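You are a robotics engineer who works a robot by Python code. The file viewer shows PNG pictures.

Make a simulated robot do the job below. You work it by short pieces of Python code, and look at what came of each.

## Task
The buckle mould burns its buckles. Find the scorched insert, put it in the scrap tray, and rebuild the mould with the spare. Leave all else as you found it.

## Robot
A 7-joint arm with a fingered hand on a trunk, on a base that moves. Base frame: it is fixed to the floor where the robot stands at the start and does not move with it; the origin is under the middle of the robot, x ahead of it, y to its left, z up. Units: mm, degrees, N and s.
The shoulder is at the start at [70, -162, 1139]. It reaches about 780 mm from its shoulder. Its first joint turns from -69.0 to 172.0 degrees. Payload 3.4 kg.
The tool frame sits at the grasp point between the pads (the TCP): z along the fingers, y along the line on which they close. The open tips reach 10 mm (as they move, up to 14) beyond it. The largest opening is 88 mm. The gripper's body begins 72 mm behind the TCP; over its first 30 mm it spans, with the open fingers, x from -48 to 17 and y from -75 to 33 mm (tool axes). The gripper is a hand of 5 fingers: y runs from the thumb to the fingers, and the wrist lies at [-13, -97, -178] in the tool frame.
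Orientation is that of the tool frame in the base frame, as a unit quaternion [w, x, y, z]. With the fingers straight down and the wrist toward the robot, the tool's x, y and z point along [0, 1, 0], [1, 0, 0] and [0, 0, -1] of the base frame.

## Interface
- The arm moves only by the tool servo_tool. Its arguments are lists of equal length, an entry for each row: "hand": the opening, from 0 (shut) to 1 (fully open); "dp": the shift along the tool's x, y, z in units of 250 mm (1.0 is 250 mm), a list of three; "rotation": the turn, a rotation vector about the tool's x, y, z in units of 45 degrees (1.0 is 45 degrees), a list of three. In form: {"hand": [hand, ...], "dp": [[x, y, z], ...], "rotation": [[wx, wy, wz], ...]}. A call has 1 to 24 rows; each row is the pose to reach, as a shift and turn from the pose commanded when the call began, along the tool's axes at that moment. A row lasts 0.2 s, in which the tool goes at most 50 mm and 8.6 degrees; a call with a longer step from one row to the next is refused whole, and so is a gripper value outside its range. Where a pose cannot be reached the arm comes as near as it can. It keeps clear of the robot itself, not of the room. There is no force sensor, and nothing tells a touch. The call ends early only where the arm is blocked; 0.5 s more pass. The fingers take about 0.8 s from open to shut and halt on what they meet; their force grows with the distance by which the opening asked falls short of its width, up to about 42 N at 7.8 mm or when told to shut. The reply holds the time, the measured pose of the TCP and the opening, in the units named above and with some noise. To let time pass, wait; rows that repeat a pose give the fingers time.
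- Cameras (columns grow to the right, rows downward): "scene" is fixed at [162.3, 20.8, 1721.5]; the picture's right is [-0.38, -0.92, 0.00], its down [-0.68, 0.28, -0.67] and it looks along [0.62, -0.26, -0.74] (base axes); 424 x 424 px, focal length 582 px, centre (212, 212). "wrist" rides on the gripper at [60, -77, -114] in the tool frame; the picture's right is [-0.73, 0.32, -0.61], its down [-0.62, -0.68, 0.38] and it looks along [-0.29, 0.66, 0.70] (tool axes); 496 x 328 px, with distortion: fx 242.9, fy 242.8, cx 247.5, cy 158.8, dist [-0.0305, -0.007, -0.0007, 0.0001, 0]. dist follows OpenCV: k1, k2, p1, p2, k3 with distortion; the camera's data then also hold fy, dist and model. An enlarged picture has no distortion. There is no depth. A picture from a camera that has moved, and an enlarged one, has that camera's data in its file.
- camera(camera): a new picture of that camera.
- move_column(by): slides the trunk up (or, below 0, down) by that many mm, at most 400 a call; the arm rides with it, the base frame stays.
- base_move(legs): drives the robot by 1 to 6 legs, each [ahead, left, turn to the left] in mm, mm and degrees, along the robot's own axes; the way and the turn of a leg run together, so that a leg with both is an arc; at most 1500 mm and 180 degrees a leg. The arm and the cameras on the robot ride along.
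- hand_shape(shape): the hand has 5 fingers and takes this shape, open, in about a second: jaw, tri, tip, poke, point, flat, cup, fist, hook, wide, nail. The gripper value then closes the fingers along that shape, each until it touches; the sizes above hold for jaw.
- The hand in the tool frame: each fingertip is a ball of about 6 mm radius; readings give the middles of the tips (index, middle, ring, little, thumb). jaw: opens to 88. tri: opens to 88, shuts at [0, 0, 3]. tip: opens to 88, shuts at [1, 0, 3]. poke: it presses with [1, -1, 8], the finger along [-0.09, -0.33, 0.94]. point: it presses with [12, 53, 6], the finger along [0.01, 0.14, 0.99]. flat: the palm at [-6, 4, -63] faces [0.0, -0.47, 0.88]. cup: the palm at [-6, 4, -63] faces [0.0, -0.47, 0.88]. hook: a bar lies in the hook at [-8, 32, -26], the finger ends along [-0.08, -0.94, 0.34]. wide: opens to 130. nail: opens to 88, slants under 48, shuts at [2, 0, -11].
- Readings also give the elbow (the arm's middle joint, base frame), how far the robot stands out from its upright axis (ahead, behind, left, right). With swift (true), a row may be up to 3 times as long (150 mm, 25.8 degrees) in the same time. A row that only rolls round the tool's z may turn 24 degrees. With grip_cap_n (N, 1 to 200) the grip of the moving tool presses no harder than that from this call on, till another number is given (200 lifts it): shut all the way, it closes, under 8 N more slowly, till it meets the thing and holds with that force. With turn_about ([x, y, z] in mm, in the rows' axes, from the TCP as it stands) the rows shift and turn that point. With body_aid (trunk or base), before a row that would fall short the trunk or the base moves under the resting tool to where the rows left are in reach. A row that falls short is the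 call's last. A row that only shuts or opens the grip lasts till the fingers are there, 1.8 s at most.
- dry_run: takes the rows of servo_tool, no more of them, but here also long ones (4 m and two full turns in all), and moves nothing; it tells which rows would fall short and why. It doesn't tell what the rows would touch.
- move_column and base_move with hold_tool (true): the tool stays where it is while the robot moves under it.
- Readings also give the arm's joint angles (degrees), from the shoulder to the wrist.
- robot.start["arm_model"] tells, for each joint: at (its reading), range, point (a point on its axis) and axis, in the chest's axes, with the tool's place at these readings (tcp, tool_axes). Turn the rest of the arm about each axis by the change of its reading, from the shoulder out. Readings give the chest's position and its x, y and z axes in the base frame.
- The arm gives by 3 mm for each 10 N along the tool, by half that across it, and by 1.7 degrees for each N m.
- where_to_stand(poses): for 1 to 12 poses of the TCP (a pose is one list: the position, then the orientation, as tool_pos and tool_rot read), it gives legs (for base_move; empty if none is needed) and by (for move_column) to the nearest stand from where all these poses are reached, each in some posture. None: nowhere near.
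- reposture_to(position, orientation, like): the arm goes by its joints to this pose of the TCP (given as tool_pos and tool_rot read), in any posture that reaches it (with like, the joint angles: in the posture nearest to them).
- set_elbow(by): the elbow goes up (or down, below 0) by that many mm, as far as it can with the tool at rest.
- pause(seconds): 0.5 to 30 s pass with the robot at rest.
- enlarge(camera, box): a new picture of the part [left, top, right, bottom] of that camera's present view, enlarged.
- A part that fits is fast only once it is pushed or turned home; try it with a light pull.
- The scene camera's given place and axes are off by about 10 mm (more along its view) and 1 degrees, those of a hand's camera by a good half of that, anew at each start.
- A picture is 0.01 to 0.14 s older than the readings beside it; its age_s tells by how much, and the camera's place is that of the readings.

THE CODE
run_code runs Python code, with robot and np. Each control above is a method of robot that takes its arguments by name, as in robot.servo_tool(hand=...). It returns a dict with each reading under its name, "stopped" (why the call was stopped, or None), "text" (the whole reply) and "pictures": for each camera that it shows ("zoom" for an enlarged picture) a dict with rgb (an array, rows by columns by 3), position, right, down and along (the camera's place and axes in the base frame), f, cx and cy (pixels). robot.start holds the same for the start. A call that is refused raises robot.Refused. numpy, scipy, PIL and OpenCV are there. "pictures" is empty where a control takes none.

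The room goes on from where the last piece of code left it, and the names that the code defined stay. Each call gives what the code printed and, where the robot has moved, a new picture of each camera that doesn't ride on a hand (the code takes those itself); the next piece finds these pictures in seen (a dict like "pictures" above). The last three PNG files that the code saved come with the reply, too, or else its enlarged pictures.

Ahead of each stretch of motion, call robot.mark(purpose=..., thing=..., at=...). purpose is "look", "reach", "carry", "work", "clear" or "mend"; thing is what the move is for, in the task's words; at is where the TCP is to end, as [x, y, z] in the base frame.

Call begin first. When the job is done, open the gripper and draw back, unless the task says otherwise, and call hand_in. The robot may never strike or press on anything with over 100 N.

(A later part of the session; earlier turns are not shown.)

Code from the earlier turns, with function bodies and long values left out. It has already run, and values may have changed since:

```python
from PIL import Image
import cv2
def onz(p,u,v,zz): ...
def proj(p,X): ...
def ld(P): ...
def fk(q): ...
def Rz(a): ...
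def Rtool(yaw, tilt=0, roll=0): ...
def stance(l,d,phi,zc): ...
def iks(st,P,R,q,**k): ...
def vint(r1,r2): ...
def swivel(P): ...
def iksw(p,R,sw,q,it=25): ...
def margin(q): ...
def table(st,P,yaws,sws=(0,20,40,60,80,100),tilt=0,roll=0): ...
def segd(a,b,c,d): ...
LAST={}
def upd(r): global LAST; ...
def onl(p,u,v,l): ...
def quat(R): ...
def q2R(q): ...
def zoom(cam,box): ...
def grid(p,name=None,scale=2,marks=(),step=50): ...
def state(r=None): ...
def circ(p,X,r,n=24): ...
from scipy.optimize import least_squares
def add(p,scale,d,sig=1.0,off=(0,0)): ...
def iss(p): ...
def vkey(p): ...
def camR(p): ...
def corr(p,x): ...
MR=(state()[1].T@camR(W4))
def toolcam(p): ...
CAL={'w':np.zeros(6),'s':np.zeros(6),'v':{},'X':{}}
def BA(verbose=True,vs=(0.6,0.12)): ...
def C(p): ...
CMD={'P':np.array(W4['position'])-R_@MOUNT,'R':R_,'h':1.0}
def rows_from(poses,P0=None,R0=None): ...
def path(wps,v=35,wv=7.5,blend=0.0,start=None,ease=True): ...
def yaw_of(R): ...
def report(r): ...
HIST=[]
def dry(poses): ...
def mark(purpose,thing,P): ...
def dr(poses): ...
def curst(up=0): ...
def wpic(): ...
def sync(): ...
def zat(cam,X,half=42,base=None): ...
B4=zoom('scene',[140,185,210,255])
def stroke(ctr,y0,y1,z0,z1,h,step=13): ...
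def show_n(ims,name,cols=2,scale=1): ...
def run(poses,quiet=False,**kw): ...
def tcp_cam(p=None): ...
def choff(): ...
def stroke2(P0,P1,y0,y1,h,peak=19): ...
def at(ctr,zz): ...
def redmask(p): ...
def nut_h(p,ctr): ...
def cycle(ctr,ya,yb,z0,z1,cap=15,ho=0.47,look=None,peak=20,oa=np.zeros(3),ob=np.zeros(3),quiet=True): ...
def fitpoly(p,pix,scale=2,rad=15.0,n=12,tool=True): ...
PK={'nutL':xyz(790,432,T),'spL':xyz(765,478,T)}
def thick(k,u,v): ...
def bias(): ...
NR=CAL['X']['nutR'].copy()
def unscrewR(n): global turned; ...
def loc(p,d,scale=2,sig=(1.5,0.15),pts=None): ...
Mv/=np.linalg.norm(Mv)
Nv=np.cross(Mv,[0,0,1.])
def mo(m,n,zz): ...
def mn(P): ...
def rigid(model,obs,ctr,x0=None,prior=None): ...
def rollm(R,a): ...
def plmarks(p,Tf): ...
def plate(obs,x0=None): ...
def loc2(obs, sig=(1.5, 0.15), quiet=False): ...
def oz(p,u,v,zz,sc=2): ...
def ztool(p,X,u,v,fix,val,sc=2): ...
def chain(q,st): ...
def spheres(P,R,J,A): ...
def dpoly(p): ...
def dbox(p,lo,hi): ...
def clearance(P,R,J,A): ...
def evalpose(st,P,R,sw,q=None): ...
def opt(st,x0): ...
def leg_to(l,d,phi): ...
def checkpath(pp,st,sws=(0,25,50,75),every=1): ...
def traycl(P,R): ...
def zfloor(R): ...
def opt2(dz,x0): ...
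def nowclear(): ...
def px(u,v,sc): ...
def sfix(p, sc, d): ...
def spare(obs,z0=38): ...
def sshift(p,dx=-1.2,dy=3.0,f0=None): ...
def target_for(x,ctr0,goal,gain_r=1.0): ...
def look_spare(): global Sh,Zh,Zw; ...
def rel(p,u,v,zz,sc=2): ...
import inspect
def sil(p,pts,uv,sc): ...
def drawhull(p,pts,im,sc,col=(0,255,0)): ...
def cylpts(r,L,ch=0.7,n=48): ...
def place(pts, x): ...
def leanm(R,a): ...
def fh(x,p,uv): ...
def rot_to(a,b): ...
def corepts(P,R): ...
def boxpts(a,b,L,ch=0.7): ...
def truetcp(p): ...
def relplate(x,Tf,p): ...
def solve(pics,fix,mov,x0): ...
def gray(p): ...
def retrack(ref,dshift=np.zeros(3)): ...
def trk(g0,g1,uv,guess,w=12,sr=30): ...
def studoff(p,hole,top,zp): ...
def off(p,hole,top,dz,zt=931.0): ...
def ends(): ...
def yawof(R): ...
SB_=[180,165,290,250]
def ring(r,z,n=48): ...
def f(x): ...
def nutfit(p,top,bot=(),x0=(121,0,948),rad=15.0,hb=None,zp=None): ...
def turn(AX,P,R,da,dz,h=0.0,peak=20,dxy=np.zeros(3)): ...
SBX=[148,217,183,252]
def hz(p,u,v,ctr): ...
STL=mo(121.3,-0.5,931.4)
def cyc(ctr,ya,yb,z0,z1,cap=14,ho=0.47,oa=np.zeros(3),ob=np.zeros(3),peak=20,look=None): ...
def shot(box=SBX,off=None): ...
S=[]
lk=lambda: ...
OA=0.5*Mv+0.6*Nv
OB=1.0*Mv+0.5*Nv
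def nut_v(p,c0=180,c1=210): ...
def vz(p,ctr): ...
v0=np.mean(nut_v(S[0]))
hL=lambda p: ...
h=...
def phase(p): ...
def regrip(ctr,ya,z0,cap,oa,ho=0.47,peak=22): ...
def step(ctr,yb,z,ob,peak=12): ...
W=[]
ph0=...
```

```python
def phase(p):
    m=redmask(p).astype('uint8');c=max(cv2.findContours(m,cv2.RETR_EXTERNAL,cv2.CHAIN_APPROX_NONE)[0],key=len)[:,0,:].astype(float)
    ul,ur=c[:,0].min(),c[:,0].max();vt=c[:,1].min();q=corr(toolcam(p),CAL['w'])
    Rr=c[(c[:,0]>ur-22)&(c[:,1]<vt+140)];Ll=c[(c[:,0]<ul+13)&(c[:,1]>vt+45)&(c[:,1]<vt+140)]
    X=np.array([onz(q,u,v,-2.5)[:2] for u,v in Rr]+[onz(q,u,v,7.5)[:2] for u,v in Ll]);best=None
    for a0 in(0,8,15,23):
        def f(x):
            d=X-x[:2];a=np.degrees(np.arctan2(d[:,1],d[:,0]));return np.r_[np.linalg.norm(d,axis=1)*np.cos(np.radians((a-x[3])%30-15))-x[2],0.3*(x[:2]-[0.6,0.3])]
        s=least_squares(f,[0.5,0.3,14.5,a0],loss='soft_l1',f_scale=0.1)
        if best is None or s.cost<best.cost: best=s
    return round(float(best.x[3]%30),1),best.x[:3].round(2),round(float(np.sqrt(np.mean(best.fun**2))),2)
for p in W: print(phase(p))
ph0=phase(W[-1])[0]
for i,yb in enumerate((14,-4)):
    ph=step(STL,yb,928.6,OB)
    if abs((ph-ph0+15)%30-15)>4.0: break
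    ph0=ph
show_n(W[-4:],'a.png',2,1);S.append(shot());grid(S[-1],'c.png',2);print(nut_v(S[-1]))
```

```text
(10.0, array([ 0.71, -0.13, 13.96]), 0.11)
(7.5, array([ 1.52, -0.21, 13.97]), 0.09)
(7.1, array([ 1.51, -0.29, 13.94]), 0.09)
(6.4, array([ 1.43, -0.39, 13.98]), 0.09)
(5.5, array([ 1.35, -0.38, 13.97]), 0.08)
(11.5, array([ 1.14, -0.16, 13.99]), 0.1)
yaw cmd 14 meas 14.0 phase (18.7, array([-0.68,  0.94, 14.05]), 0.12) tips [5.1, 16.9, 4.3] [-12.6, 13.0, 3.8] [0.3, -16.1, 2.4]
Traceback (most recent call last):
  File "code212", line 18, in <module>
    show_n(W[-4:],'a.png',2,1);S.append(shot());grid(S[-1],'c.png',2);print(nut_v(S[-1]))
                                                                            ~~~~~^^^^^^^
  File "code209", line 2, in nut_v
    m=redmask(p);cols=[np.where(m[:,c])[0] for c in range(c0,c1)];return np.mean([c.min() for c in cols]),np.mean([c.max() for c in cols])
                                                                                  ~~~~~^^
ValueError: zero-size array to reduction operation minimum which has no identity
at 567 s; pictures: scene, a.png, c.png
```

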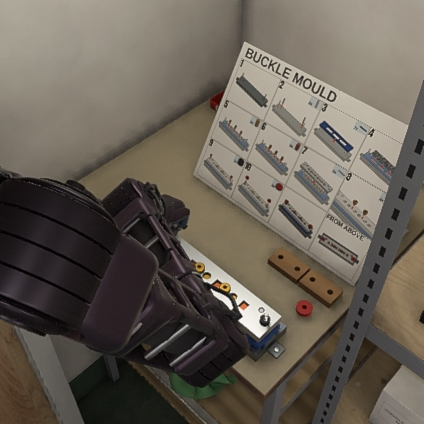

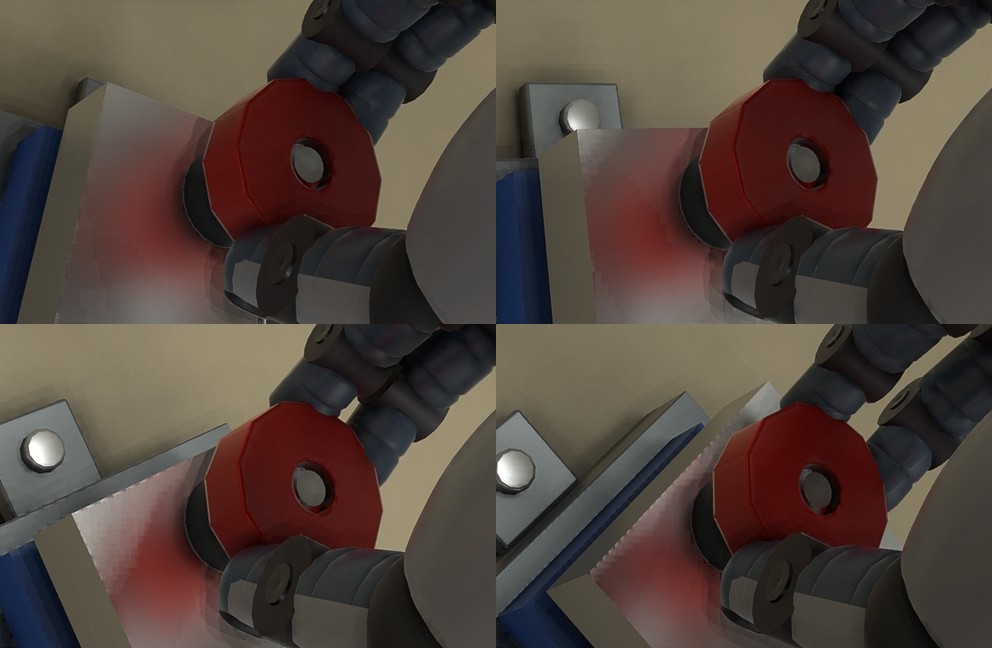

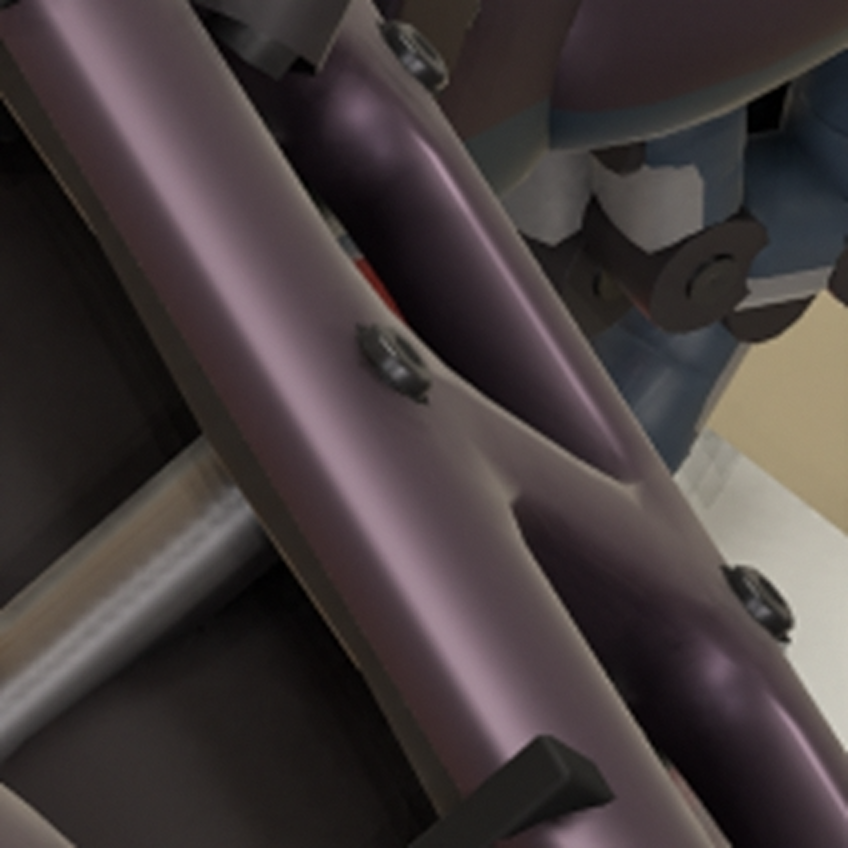

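```python
ph=step(STL,-4,928.6,OB)
show_n(W[-2:],'a.png',2,1);S.append(shot());grid(S[-1],'c.png',2)
for c,r in HIST:
    if 15<r['t']<50: print(r['t'],'yaw %.0f'%yawof(c['R']),'meas %.1f'%yawof(state(r)[1]),round(c['P'][2],1),round(c['h'],2),r['finger_gap'],r['fingertips'][0],r['fingertips'][1],r['fingertips'][4])
```

```text
yaw cmd -4 meas -4.1 phase (28.2, array([ 0.28,  0.52, 14.11]), 0.1) tips [8.7, 15.6, 2.9] [-10.4, 15.1, 2.9] [-4.9, -16.3, 1.3]
15.5 yaw 5 meas 5.0 952.3 0.55 46.0 [6.8, 28.6, 3.8] [-6.5, 29.4, 4.5] [-0.7, -29.5, 4.0]
16.8 yaw 0 meas -0.1 929.3 0.5 43.1 [6.8, 28.0, 2.7] [-6.6, 27.7, 3.0] [0.5, -27.9, 2.9]
18.6 yaw 0 meas -0.1 929.3 0.0 15.7 [8.2, 13.7, 2.9] [-8.5, 15.8, 2.7] [4.3, -15.7, 1.9]
21.2 yaw 130 meas 130.0 930.1 0.0 15.2 [8.0, 13.9, 2.5] [-6.7, 15.7, 3.6] [2.1, -16.2, 2.3]
26.2 yaw -4 meas -3.8 930.0 0.0 20.3 [7.9, 16.5, 3.0] [-8.1, 16.1, 3.5] [1.0, -18.0, 1.9]
28.6 yaw 134 meas 133.9 930.6 0.0 20.3 [7.9, 16.5, 3.0] [-6.6, 17.3, 3.7] [-1.3, -16.9, 1.6]
33.0 yaw -4 meas -3.9 930.4 0.0 23.2 [7.2, 18.8, 4.1] [-6.9, 15.7, 3.6] [0.3, -18.8, 1.7]
35.4 yaw 134 meas 134.0 931.0 0.0 21.1 [7.1, 17.1, 2.8] [-8.1, 13.5, 2.6] [0.2, -17.1, 2.1]
42.9 yaw -4 meas -3.8 931.2 0.0 21.6 [7.1, 17.1, 2.8] [-8.3, 13.4, 3.0] [-0.5, -17.3, 1.2]
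45.8 yaw 134 meas 133.9 933.4 0.0 20.1 [7.2, 17.1, 3.4] [-7.7, 14.4, 3.4] [-1.5, -17.0, 1.7]
at 568 s; pictures: scene, a.png, c.png
```

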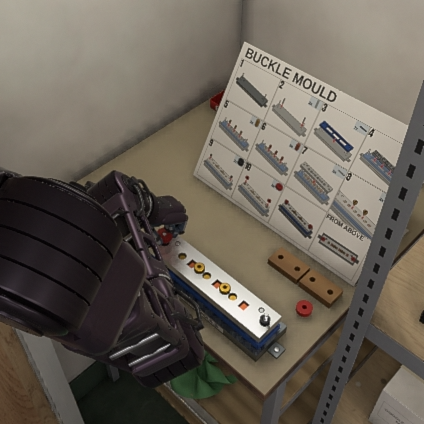

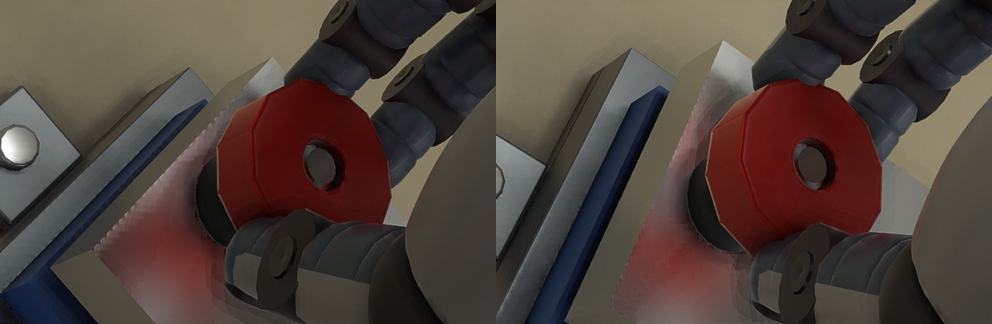

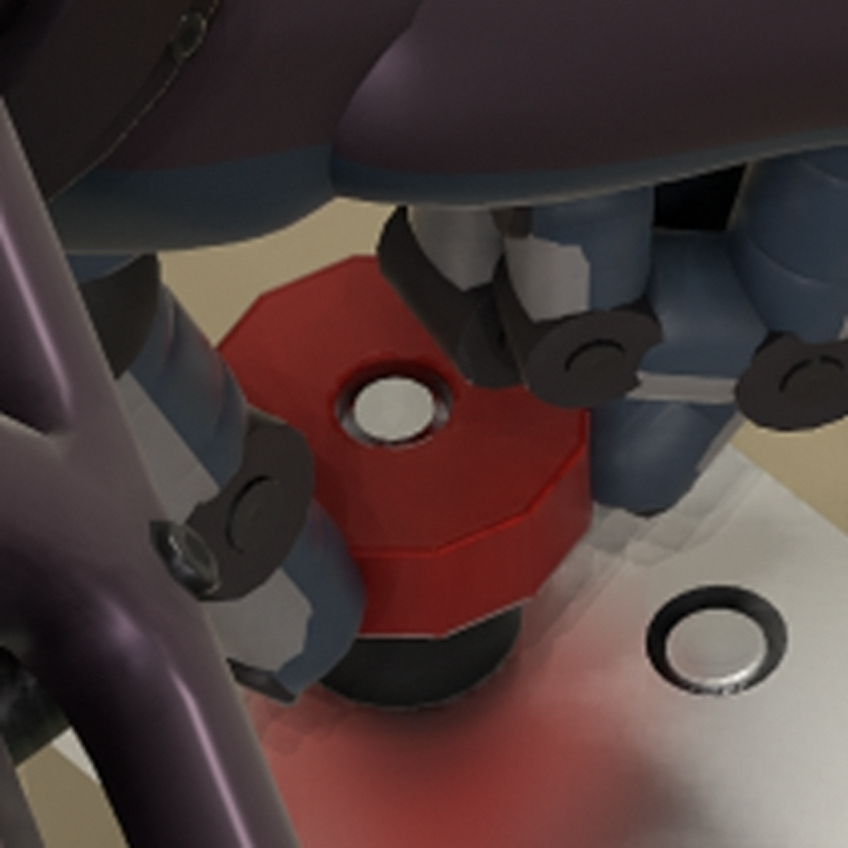

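```python
ims=[]
for p in W[-4:]:
    ph,c,_=phase(p);im=grid(p,None,2);q=corr(toolcam(p),CAL['w'])
    for k in range(12):
        a=np.radians(ph+30*k);u,v=(proj(q,[c[0]+c[2]/0.966*np.cos(a),c[1]+c[2]/0.966*np.sin(a),-2.5])+.5)*2-.5
        cv2.drawMarker(im,(int(u),int(v)),(0,255,0),cv2.MARKER_CROSS,9,1)
    ims.append(im[100:540,380:830])
    R=camR(p)@MR.T;print(ph,round(yawof(R),1),round((yawof(R)-ph)%30,1))
show_n(ims,'a.png',2)
```

```text
5.5 52.1 16.6
11.5 32.1 20.6
18.7 14.2 25.5
28.2 -4.2 27.6
at 568 s; pictures: a.png
```

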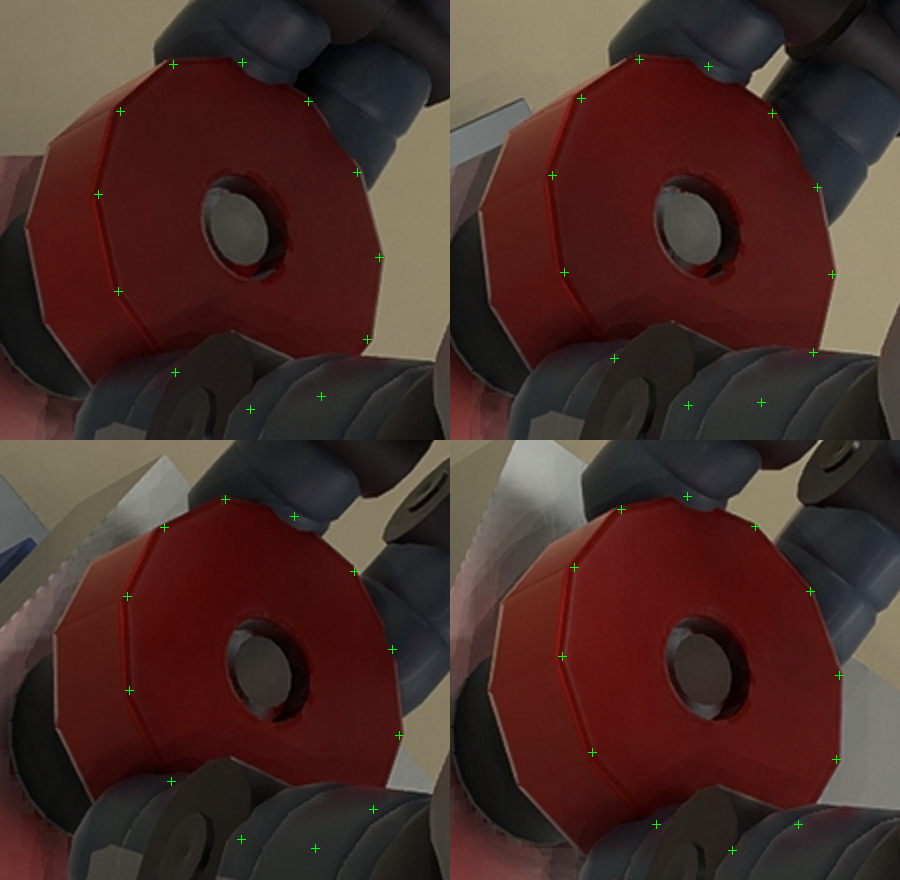

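```python
def wang(p):
    ph=phase(p);R=camR(p)@MR.T;return round((yawof(R)-ph[0])%30,1)
W=[]
regrip(STL,34,928.8,36,0.8*Mv+0.4*Nv);W.append(zoom('wrist',SB_));print(wang(W[-1]),LAST['fingertips'])
for yb in(22,10,-2):
    step(STL,yb,928.7,OB,peak=10);print('  world angle',wang(W[-1]))
show_n(W,'a.png',2,1);S.append(shot());grid(S[-1],'c.png',2)
```

```text
8.3 [[7.6, 15.9, 3.4], [-9.2, 16.3, 3.3], [-21.0, -6.1, -50.9], [-29.7, -6.9, -55.9], [0.5, -15.4, 1.7]]
yaw cmd 22 meas 21.8 phase (6.5, array([-0.54,  0.33, 14.02]), 0.55) tips [7.9, 14.6, 3.2] [-6.2, 16.2, 2.7] [4.4, -15.5, 1.5]
  world angle 15.4
yaw cmd 10 meas 9.8 phase (29.5, array([-1.84,  0.44, 14.06]), 0.53) tips [6.6, 15.2, 3.6] [-6.2, 16.2, 2.7] [0.8, -16.5, 2.5]
  world angle 10.4
yaw cmd -2 meas -1.8 phase (29.4, array([-2.55,  0.73, 14.06]), 0.49) tips [5.7, 15.2, 3.3] [-6.0, 17.3, 3.3] [0.0, -15.9, 2.4]
  world angle 28.8
at 575 s; pictures: scene, a.png, c.png
```

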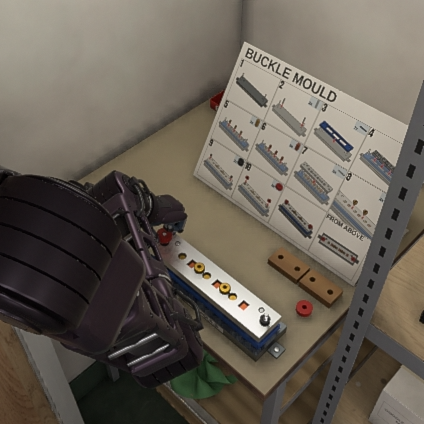

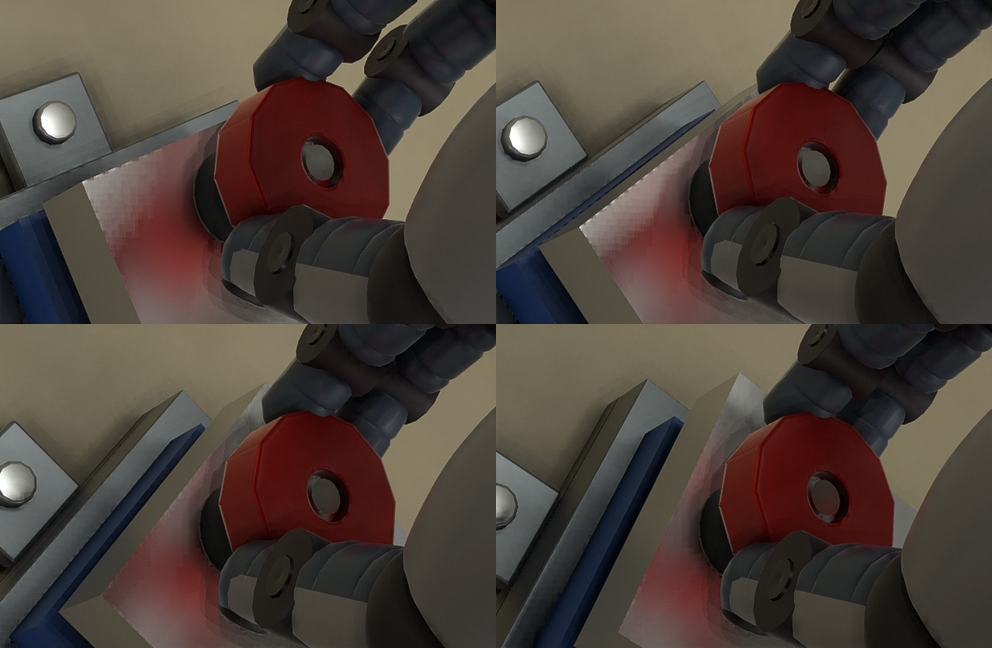

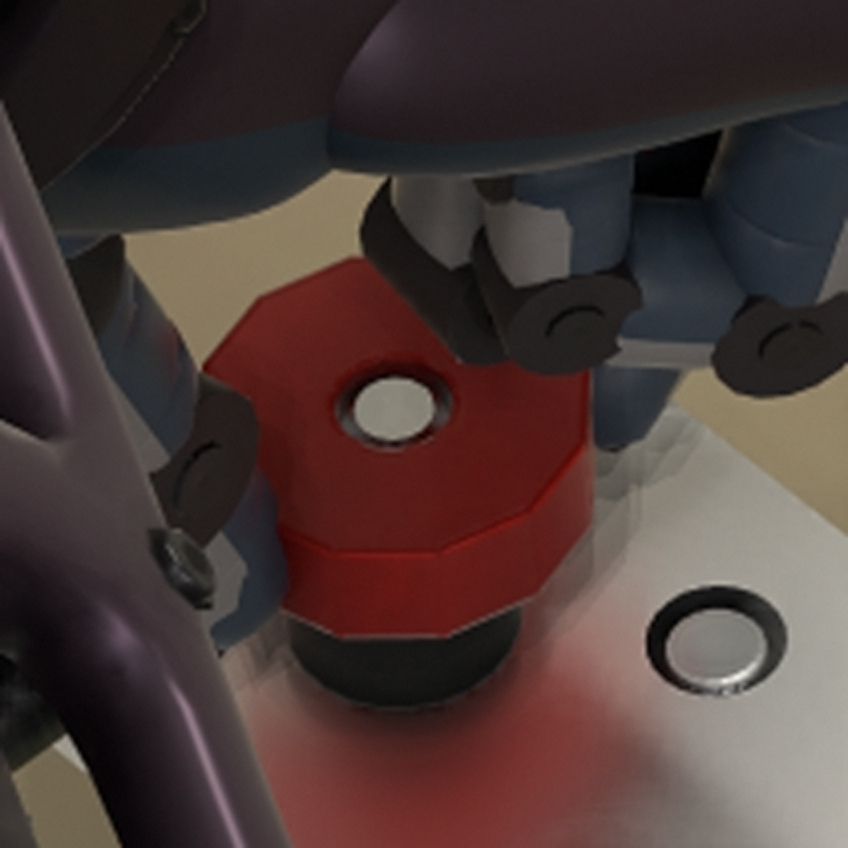

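```python
found=[]
def scan(n,v,d=0):
    if isinstance(v,dict) and 'rgb' in v:
        try:
            m=redmask(v);
            if m.sum()>4000: found.append((n,v,int(m.sum())))
        except Exception: pass
    elif d<2 and isinstance(v,(list,tuple)) and len(v)<60:
        for i,x in enumerate(v): scan(f'{n}[{i}]',x,d+1)
    elif d<2 and isinstance(v,dict) and len(v)<60:
        for i,x in v.items(): scan(f'{n}[{i}]',x,d+1)
for n,v in list(globals().items()):
    if n not in('S','W','found','HIST'): scan(n,v)
for i,(n,v,a) in enumerate(found):
    print(i,n,v['rgb'].shape,round(v['f']),'scene' if iss(v) else ld(tcp_cam(v)[0]).round(1) if False else '',ld(np.array(v['position'])).round(),a)
th=[cv2.resize(np.ascontiguousarray(v['rgb'].astype('uint8')),(200,150)) for n,v,a in found]
if th: show_n(th,'a.png',5)
```

```text
0 p (324, 496, 3) 918  [ 743.  390. 1043.] 21006
1 zc (324, 496, 3) 918  [743. 344. 974.] 22639
2 q (324, 496, 3) 918  [  28.   99. -116.] 21006
3 pt (424, 424, 3) 3528 scene [ 157.   45. 1722.] 5607
4 qs (424, 424, 3) 3528  [ 154.   28. 1742.] 5614
5 A1 (324, 496, 3) 690  [ 646.  365. 1100.] 9395
6 A2 (324, 496, 3) 1188  [ 646.  365. 1100.] 9277
7 A5 (324, 496, 3) 643  [ 733.  383. 1066.] 9391
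8 B4 (424, 424, 3) 3528 scene [ 157.   45. 1722.] 7095
9 Z2 (324, 496, 3) 951  [ 739.  386. 1041.] 17238
10 tc (324, 496, 3) 785  [  28.   98. -115.] 11745
11 Z3 (324, 496, 3) 785  [ 739.  386. 1041.] 11745
12 Z4 (324, 496, 3) 953  [ 577.  466. 1041.] 17165
13 A9 (324, 496, 3) 841  [ 577.  466. 1041.] 12732
14 sims[0] (424, 424, 3) 6174 scene [ 157.   45. 1722.] 15816
15 sims[1] (424, 424, 3) 6174 scene [ 157.   45. 1722.] 16062
16 Zn (324, 496, 3) 846  [496. 488. 988.] 18264
17 Sb (424, 424, 3) 4116 scene [ 157.   45. 1722.] 5816
18 qa (324, 496, 3) 1188  [ 647.  360. 1103.] 9277
19 TZ1 (324, 496, 3) 975  [ 786.  432. 1027.] 18890
20 W9 (328, 496, 3) 243  [931. 774. 978.] 14760
21 TD (328, 496, 3) 243  [932. 780. 945.] 12620
22 zb (324, 496, 3) 918  [ 583.  476. 1046.] 22665
23 za (324, 496, 3) 918  [ 731.  385. 1048.] 22420
24 sa (424, 424, 3) 7056 scene [ 157.   45. 1722.] 18447
25 za5 (324, 496, 3) 1117  [695. 384. 958.] 4348
26 sa5 (424, 424, 3) 7056 scene [ 157.   45. 1722.] 6146
at 575 s; pictures: a.png
```

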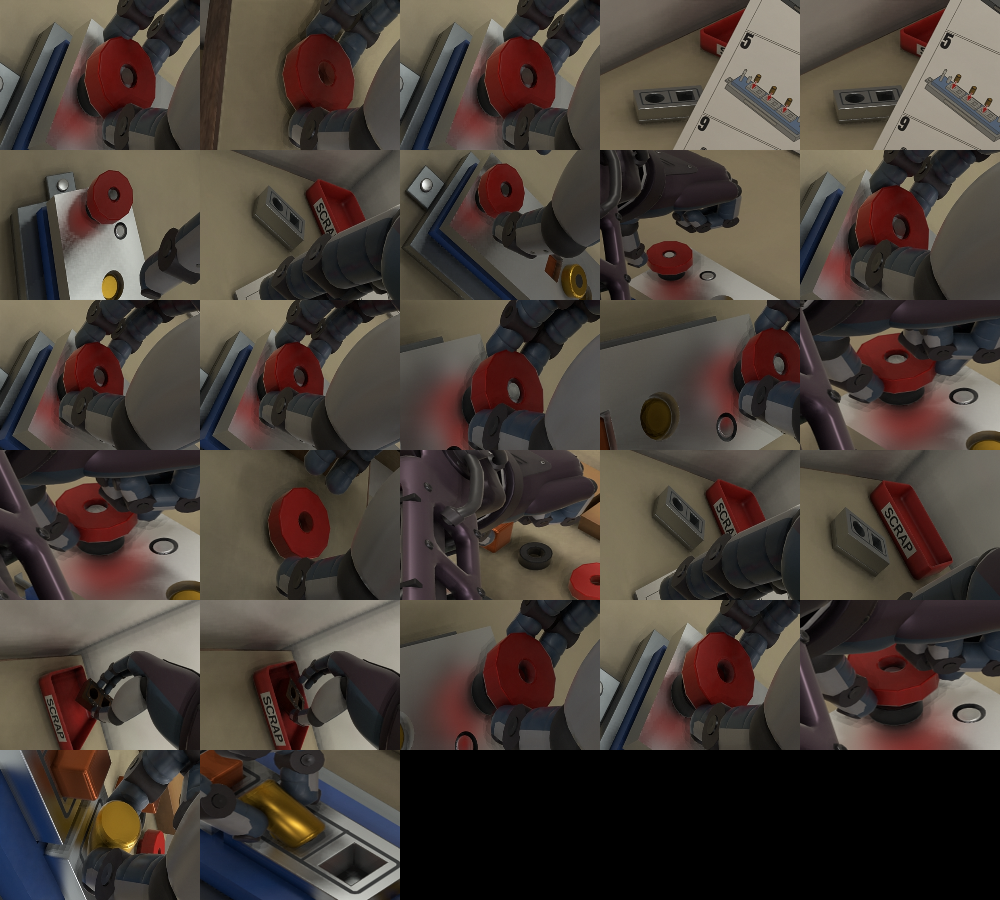

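```python
def warp(src,dst,sc=2):
    K=lambda p:np.array([[p['f'],0,p['cx']],[0,p['f'],p['cy']],[0,0,1.]])
    Hm=K(dst)@camR(dst).T@camR(src)@np.linalg.inv(K(src));Sx=np.array([[sc,0,(sc-1)/2],[0,sc,(sc-1)/2],[0,0,1.]])
    return cv2.warpPerspective(np.ascontiguousarray(src['rgb'].astype('uint8')),Sx@Hm,(424*sc,424*sc),flags=cv2.INTER_CUBIC)
now=zoom('scene',SBX);b4=dict(B4);b4['cx']=now['cx'];b4['cy']=now['cy'];print(B4['cx'],B4['cy'],now['cx'])
A=warp(b4,now);Bn=grid(now,None,2)
Image.fromarray(np.hstack([A[220:760,170:820],Bn[220:760,170:820]])).save('a.png')
```

```text
436.1 163.5 775.3
at 575 s; pictures: a.png
```

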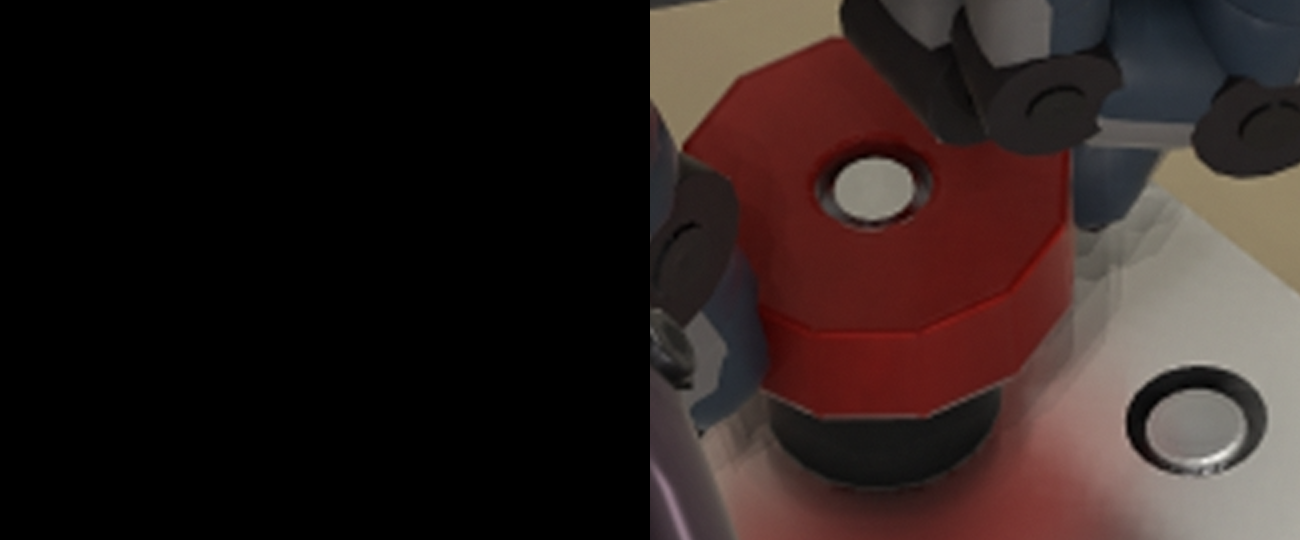

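```python
A=warp(B4,now)
Image.fromarray(np.hstack([A[220:760,170:820],Bn[220:760,170:820]])).save('a.png')
An=dict(now);An['rgb']=warp(B4,now,1);print(nut_v(An,170,185),nut_v(now,170,185),nut_v(An),nut_v(now))
```

```text
(np.float64(128.53333333333333), np.float64(315.6666666666667)) (np.float64(130.33333333333334), np.float64(316.73333333333335)) (np.float64(128.0), np.float64(315.0)) (np.float64(142.7), np.float64(316.06666666666666))
at 575 s; pictures: a.png
```

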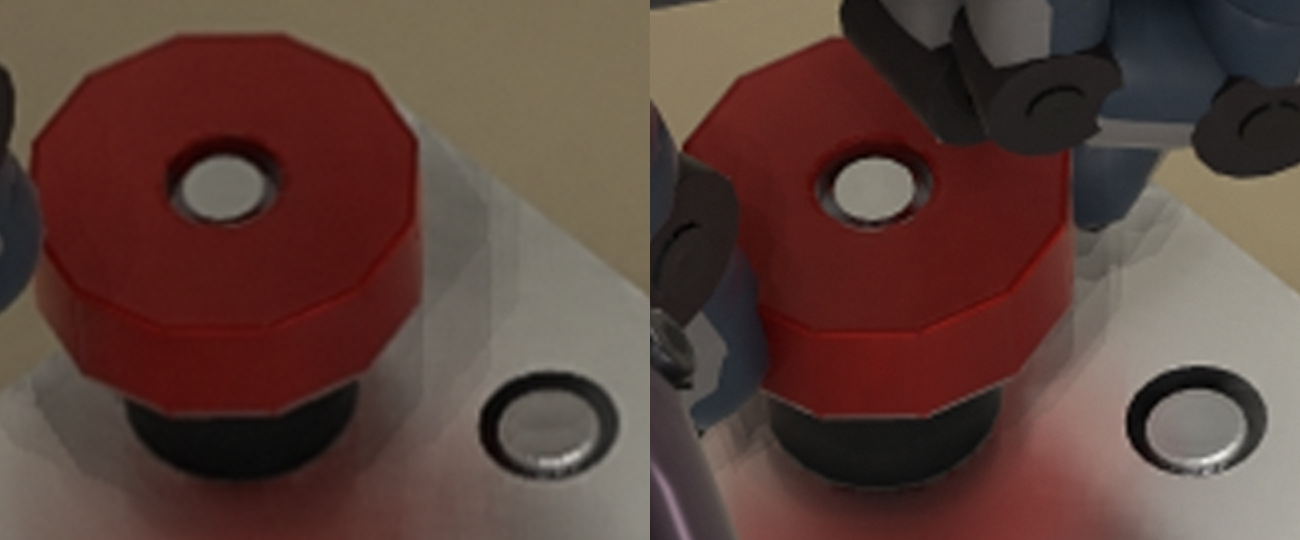

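```python
W=[]
regrip(STL,132,928.4,20,OA);W.append(zoom('wrist',SB_));a0=wang(W[-1]);ph0=phase(W[-1])[0];print(a0,phase(W[-1]),LAST['fingertips'])
for i,yb in enumerate((87,42,-3)):
    ph=step(STL,yb,928.3-0.15*i,OA+(OB-OA)*(i+1)/3,peak=16);print('  world angle',wang(W[-1]))
    if abs((ph-ph0+15)%30-15)>5.0: break
    ph0=ph
show_n(W,'a.png',2,1)
```

```text
28.2 (13.6, array([-1.39,  1.27, 14.16]), 0.1) [[7.7, 15.7, 3.2], [-9.3, 17.3, 3.1], [-21.8, -5.6, -51.8], [-30.0, -6.6, -57.3], [0.4, -16.9, 1.6]]
yaw cmd 87 meas 87.0 phase (11.3, array([-0.89,  0.66, 14.11]), 0.08) tips [7.7, 15.7, 3.2] [-9.3, 17.3, 3.1] [0.4, -16.9, 1.6]
  world angle 15.8
yaw cmd 42 meas 42.2 phase (10.6, array([-2.07,  0.58, 14.12]), 0.1) tips [8.2, 15.2, 3.0] [-9.3, 17.3, 3.1] [-1.0, -17.1, 1.8]
  world angle 1.7
yaw cmd -3 meas -3.5 phase (12.8, array([-1.77,  0.69, 14.18]), 0.09) tips [6.7, 16.5, 3.7] [-9.3, 17.3, 3.1] [-0.5, -16.8, 2.3]
  world angle 13.8
at 584 s; pictures: scene, a.png
```

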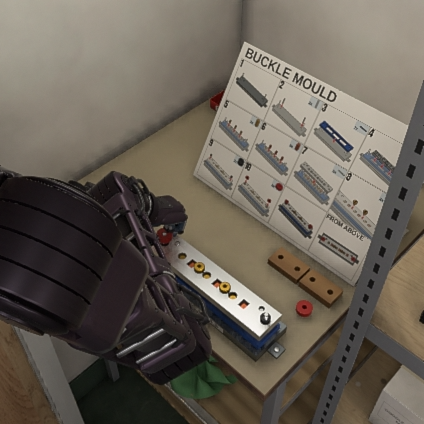

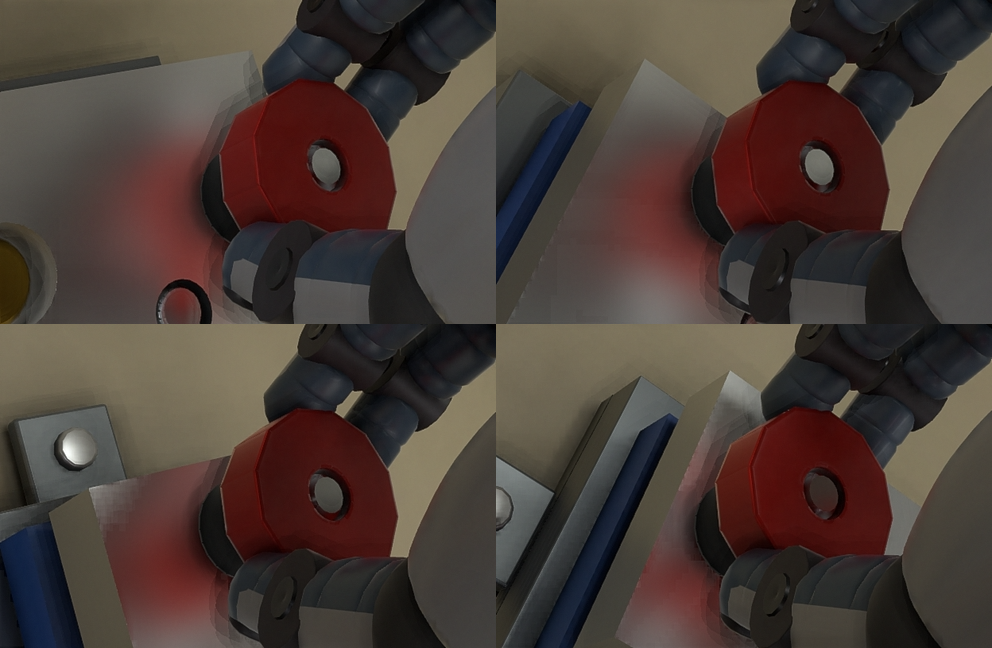

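```python
now2=zoom('scene',SBX);print(nut_v(now2,170,185),nut_v(now2))
Image.fromarray(np.hstack([Bn[220:760,170:820],grid(now2,None,2)[220:760,170:820]])).save('a.png')
zb=zoom('wrist',[215,185,270,225]);grid(zb,'b.png',2)
sr=zoom('scene',[250,305,280,335]);grid(sr,'c.png',2)
```

```text
(np.float64(134.6), np.float64(317.3333333333333)) (np.float64(150.33333333333334), np.float64(319.73333333333335))
at 584 s; pictures: a.png, b.png, c.png
```

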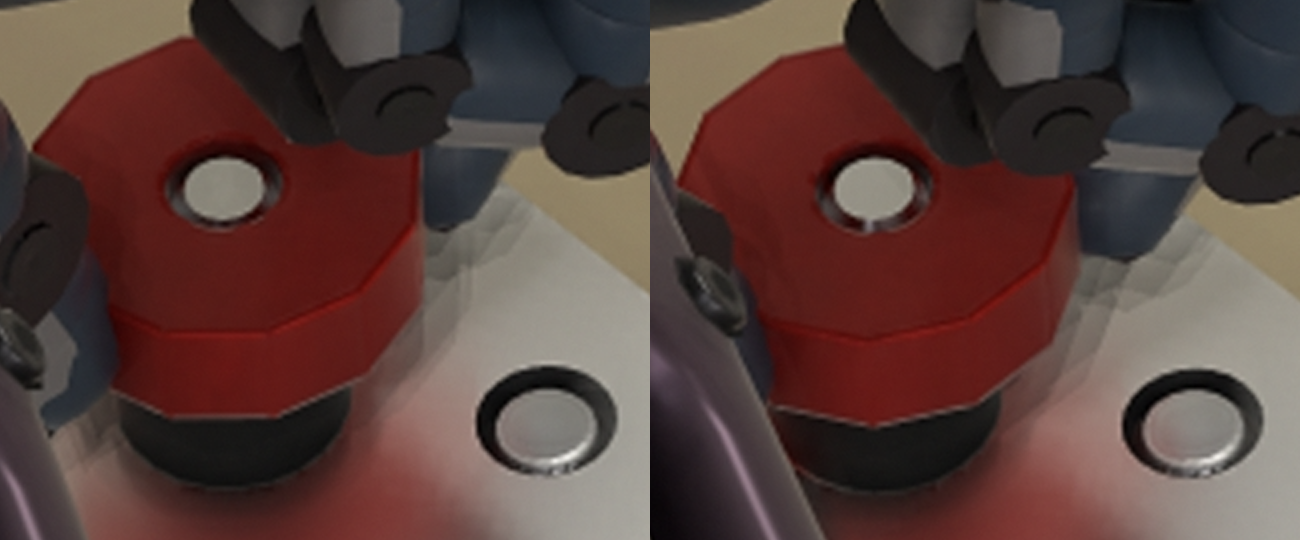

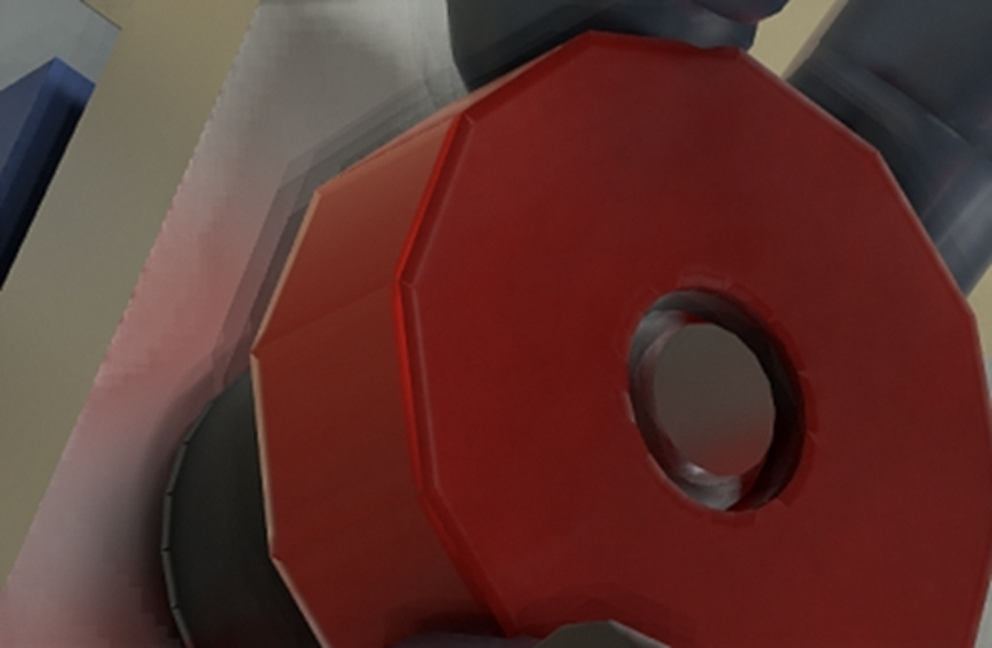

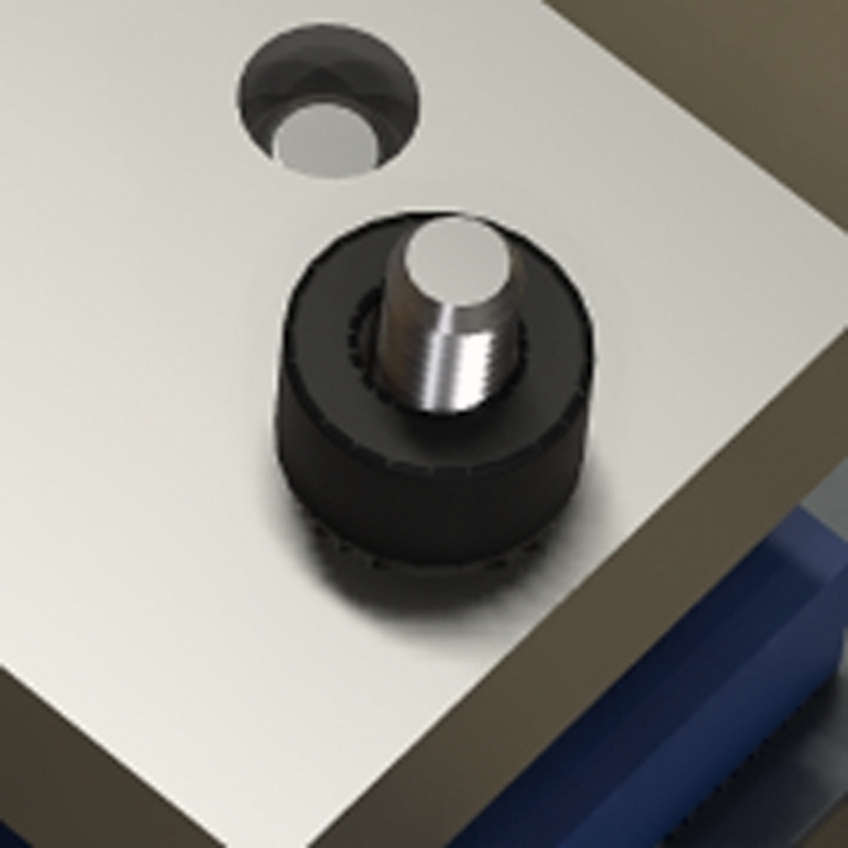

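```python
RBX=[250,305,280,335]
def rise(show=None):
    p=zoom('scene',RBX);g=cv2.cvtColor(np.ascontiguousarray(p['rgb'].astype('uint8')),cv2.COLOR_RGB2GRAY).astype(float)
    sub=g[0:104,105:225];thr=0.5*(np.median(sub[:,:6])+np.percentile(sub,8));m=(sub<thr).astype('uint8')
    cs=cv2.findContours(m,cv2.RETR_EXTERNAL,cv2.CHAIN_APPROX_NONE)[0];c=max(cs,key=len)[:,0,:];h=cv2.convexHull(c)[:,0,:]
    top=c[:,1].min();u=105+0.5*(c[:,0].min()+c[:,0].max());cols=[np.where(m[:,int(k)-105])[0].min() for k in np.arange(u-8,u+9)]
    if show: grid(p,show,2)
    return float(np.mean(cols)),u,p
v_now,u_now,p_=rise();print(v_now,u_now,vz(p_,NR))
mark('mend','left thumb nut',at(STL,929))
P=CMD['P'].copy();Pb=at(STL,929.0)-Rtool(133)@np.array([0.2,0.5,0])+OA*0.3
run(stroke2(P,Pb,-3,133,0.0,peak=20));W.append(zoom('wrist',SB_));print(phase(W[-1]),wang(W[-1]))
v1,u1,_=rise('c.png');print(v1,u1,'dropped',(v1-v_now)/vz(p_,NR))
```

```text
12.529411764705882 164.0 4.705341381952849
t 586.9 tcp [679.69 462.58 929.6 ] err [ 1.44 -1.26  0.6 ] rot err [ 0.67  0.05 -0.17] yaw 132.8 gap 19.9 q [ 52.  18. -77.  50. 103. -65. -96.] elbow [ 443.  380. 1225.] chest z 1405.0
(16.0, array([-1.36,  0.26, 14.06]), 0.11) 27.0
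32.11764705882353 162.0 dropped 4.16297856075811
at 587 s; pictures: scene, c.png
```

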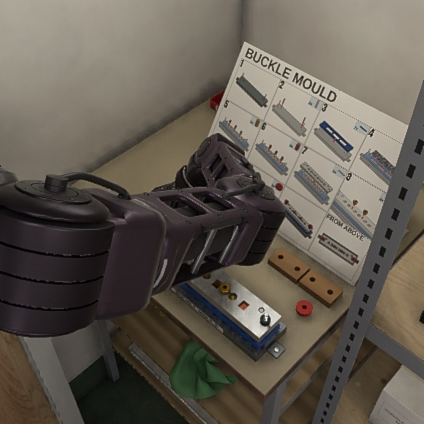

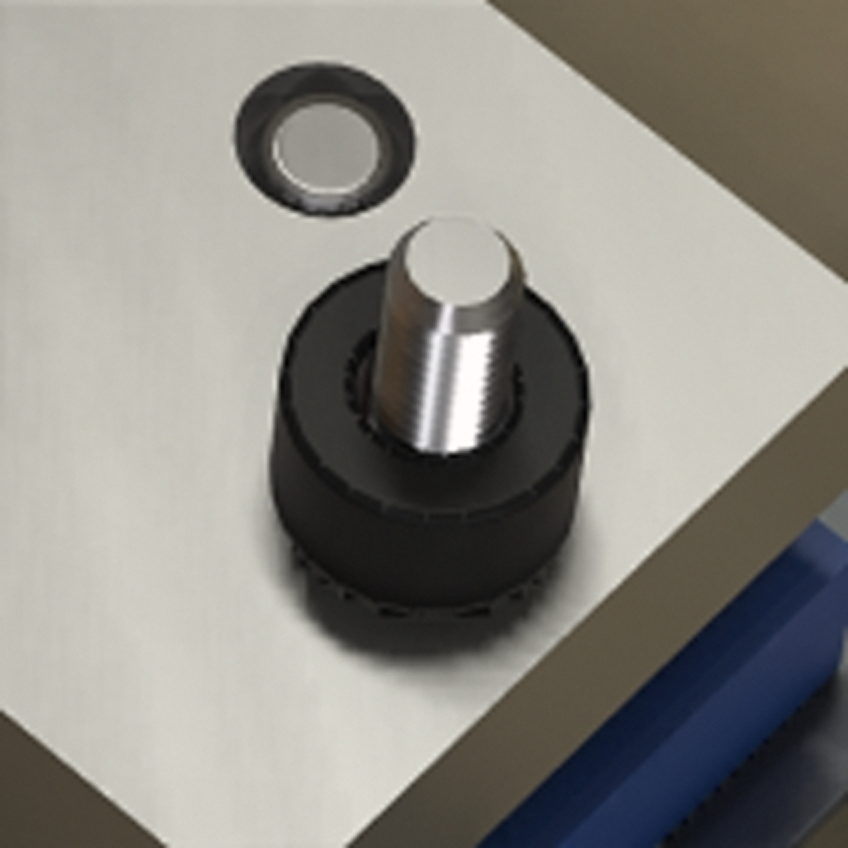

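```python
sn=zoom('scene',[280,280,330,330]);grid(sn,'c.png',2)
RN=Rtool(-12);Gn=at(PK['nutR'],860.4);P0=CMD['P'].copy();R0=CMD['R'].copy()
pp=path([(P0+[0,0,26],R0,0.47,18),(at(P0+0.12*(Gn-P0),962),Rtool(112),0.47),(at(P0+0.85*(Gn-P0),962),Rtool(0),0.42),(Gn+[0,0,60],RN,0.41),(Gn+[0,0,32],RN,0.41),(Gn+[0,0,17],RN,0.41,12)],v=42,wv=8.4,blend=0.5,start=(P0,R0,0.47))
print(len(pp),dr(pp[:24]));checkpath(pp+[(Gn,RN,0.41)],curst(),sws=(25,50,75),every=2)
for c,r in HIST:
    if 140<r['t']<246: print(r['t'],'yaw %.0f'%yawof(c['R']),ld(c['P']).round(1),round(c['h'],2),ld(np.array(r['tool_pos'])).round(1),np.round(r['joint angles']),ld(np.array(r['elbow'])).round(),ld(np.array(r['chest position'])).round())
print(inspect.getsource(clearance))
```

```text
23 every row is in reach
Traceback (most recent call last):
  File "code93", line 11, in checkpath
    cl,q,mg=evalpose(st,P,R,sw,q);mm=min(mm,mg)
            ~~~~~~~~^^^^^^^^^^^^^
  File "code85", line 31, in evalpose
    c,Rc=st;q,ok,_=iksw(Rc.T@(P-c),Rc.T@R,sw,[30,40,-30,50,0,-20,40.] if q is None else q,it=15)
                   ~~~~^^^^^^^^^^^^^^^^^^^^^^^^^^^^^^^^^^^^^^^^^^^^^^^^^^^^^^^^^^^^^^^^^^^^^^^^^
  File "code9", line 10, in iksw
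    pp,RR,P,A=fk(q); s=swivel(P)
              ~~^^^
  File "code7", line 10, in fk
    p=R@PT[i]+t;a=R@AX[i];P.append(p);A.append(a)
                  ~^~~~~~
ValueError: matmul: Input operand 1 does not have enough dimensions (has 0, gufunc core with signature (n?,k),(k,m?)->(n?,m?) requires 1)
at 587 s; pictures: scene, c.png
```

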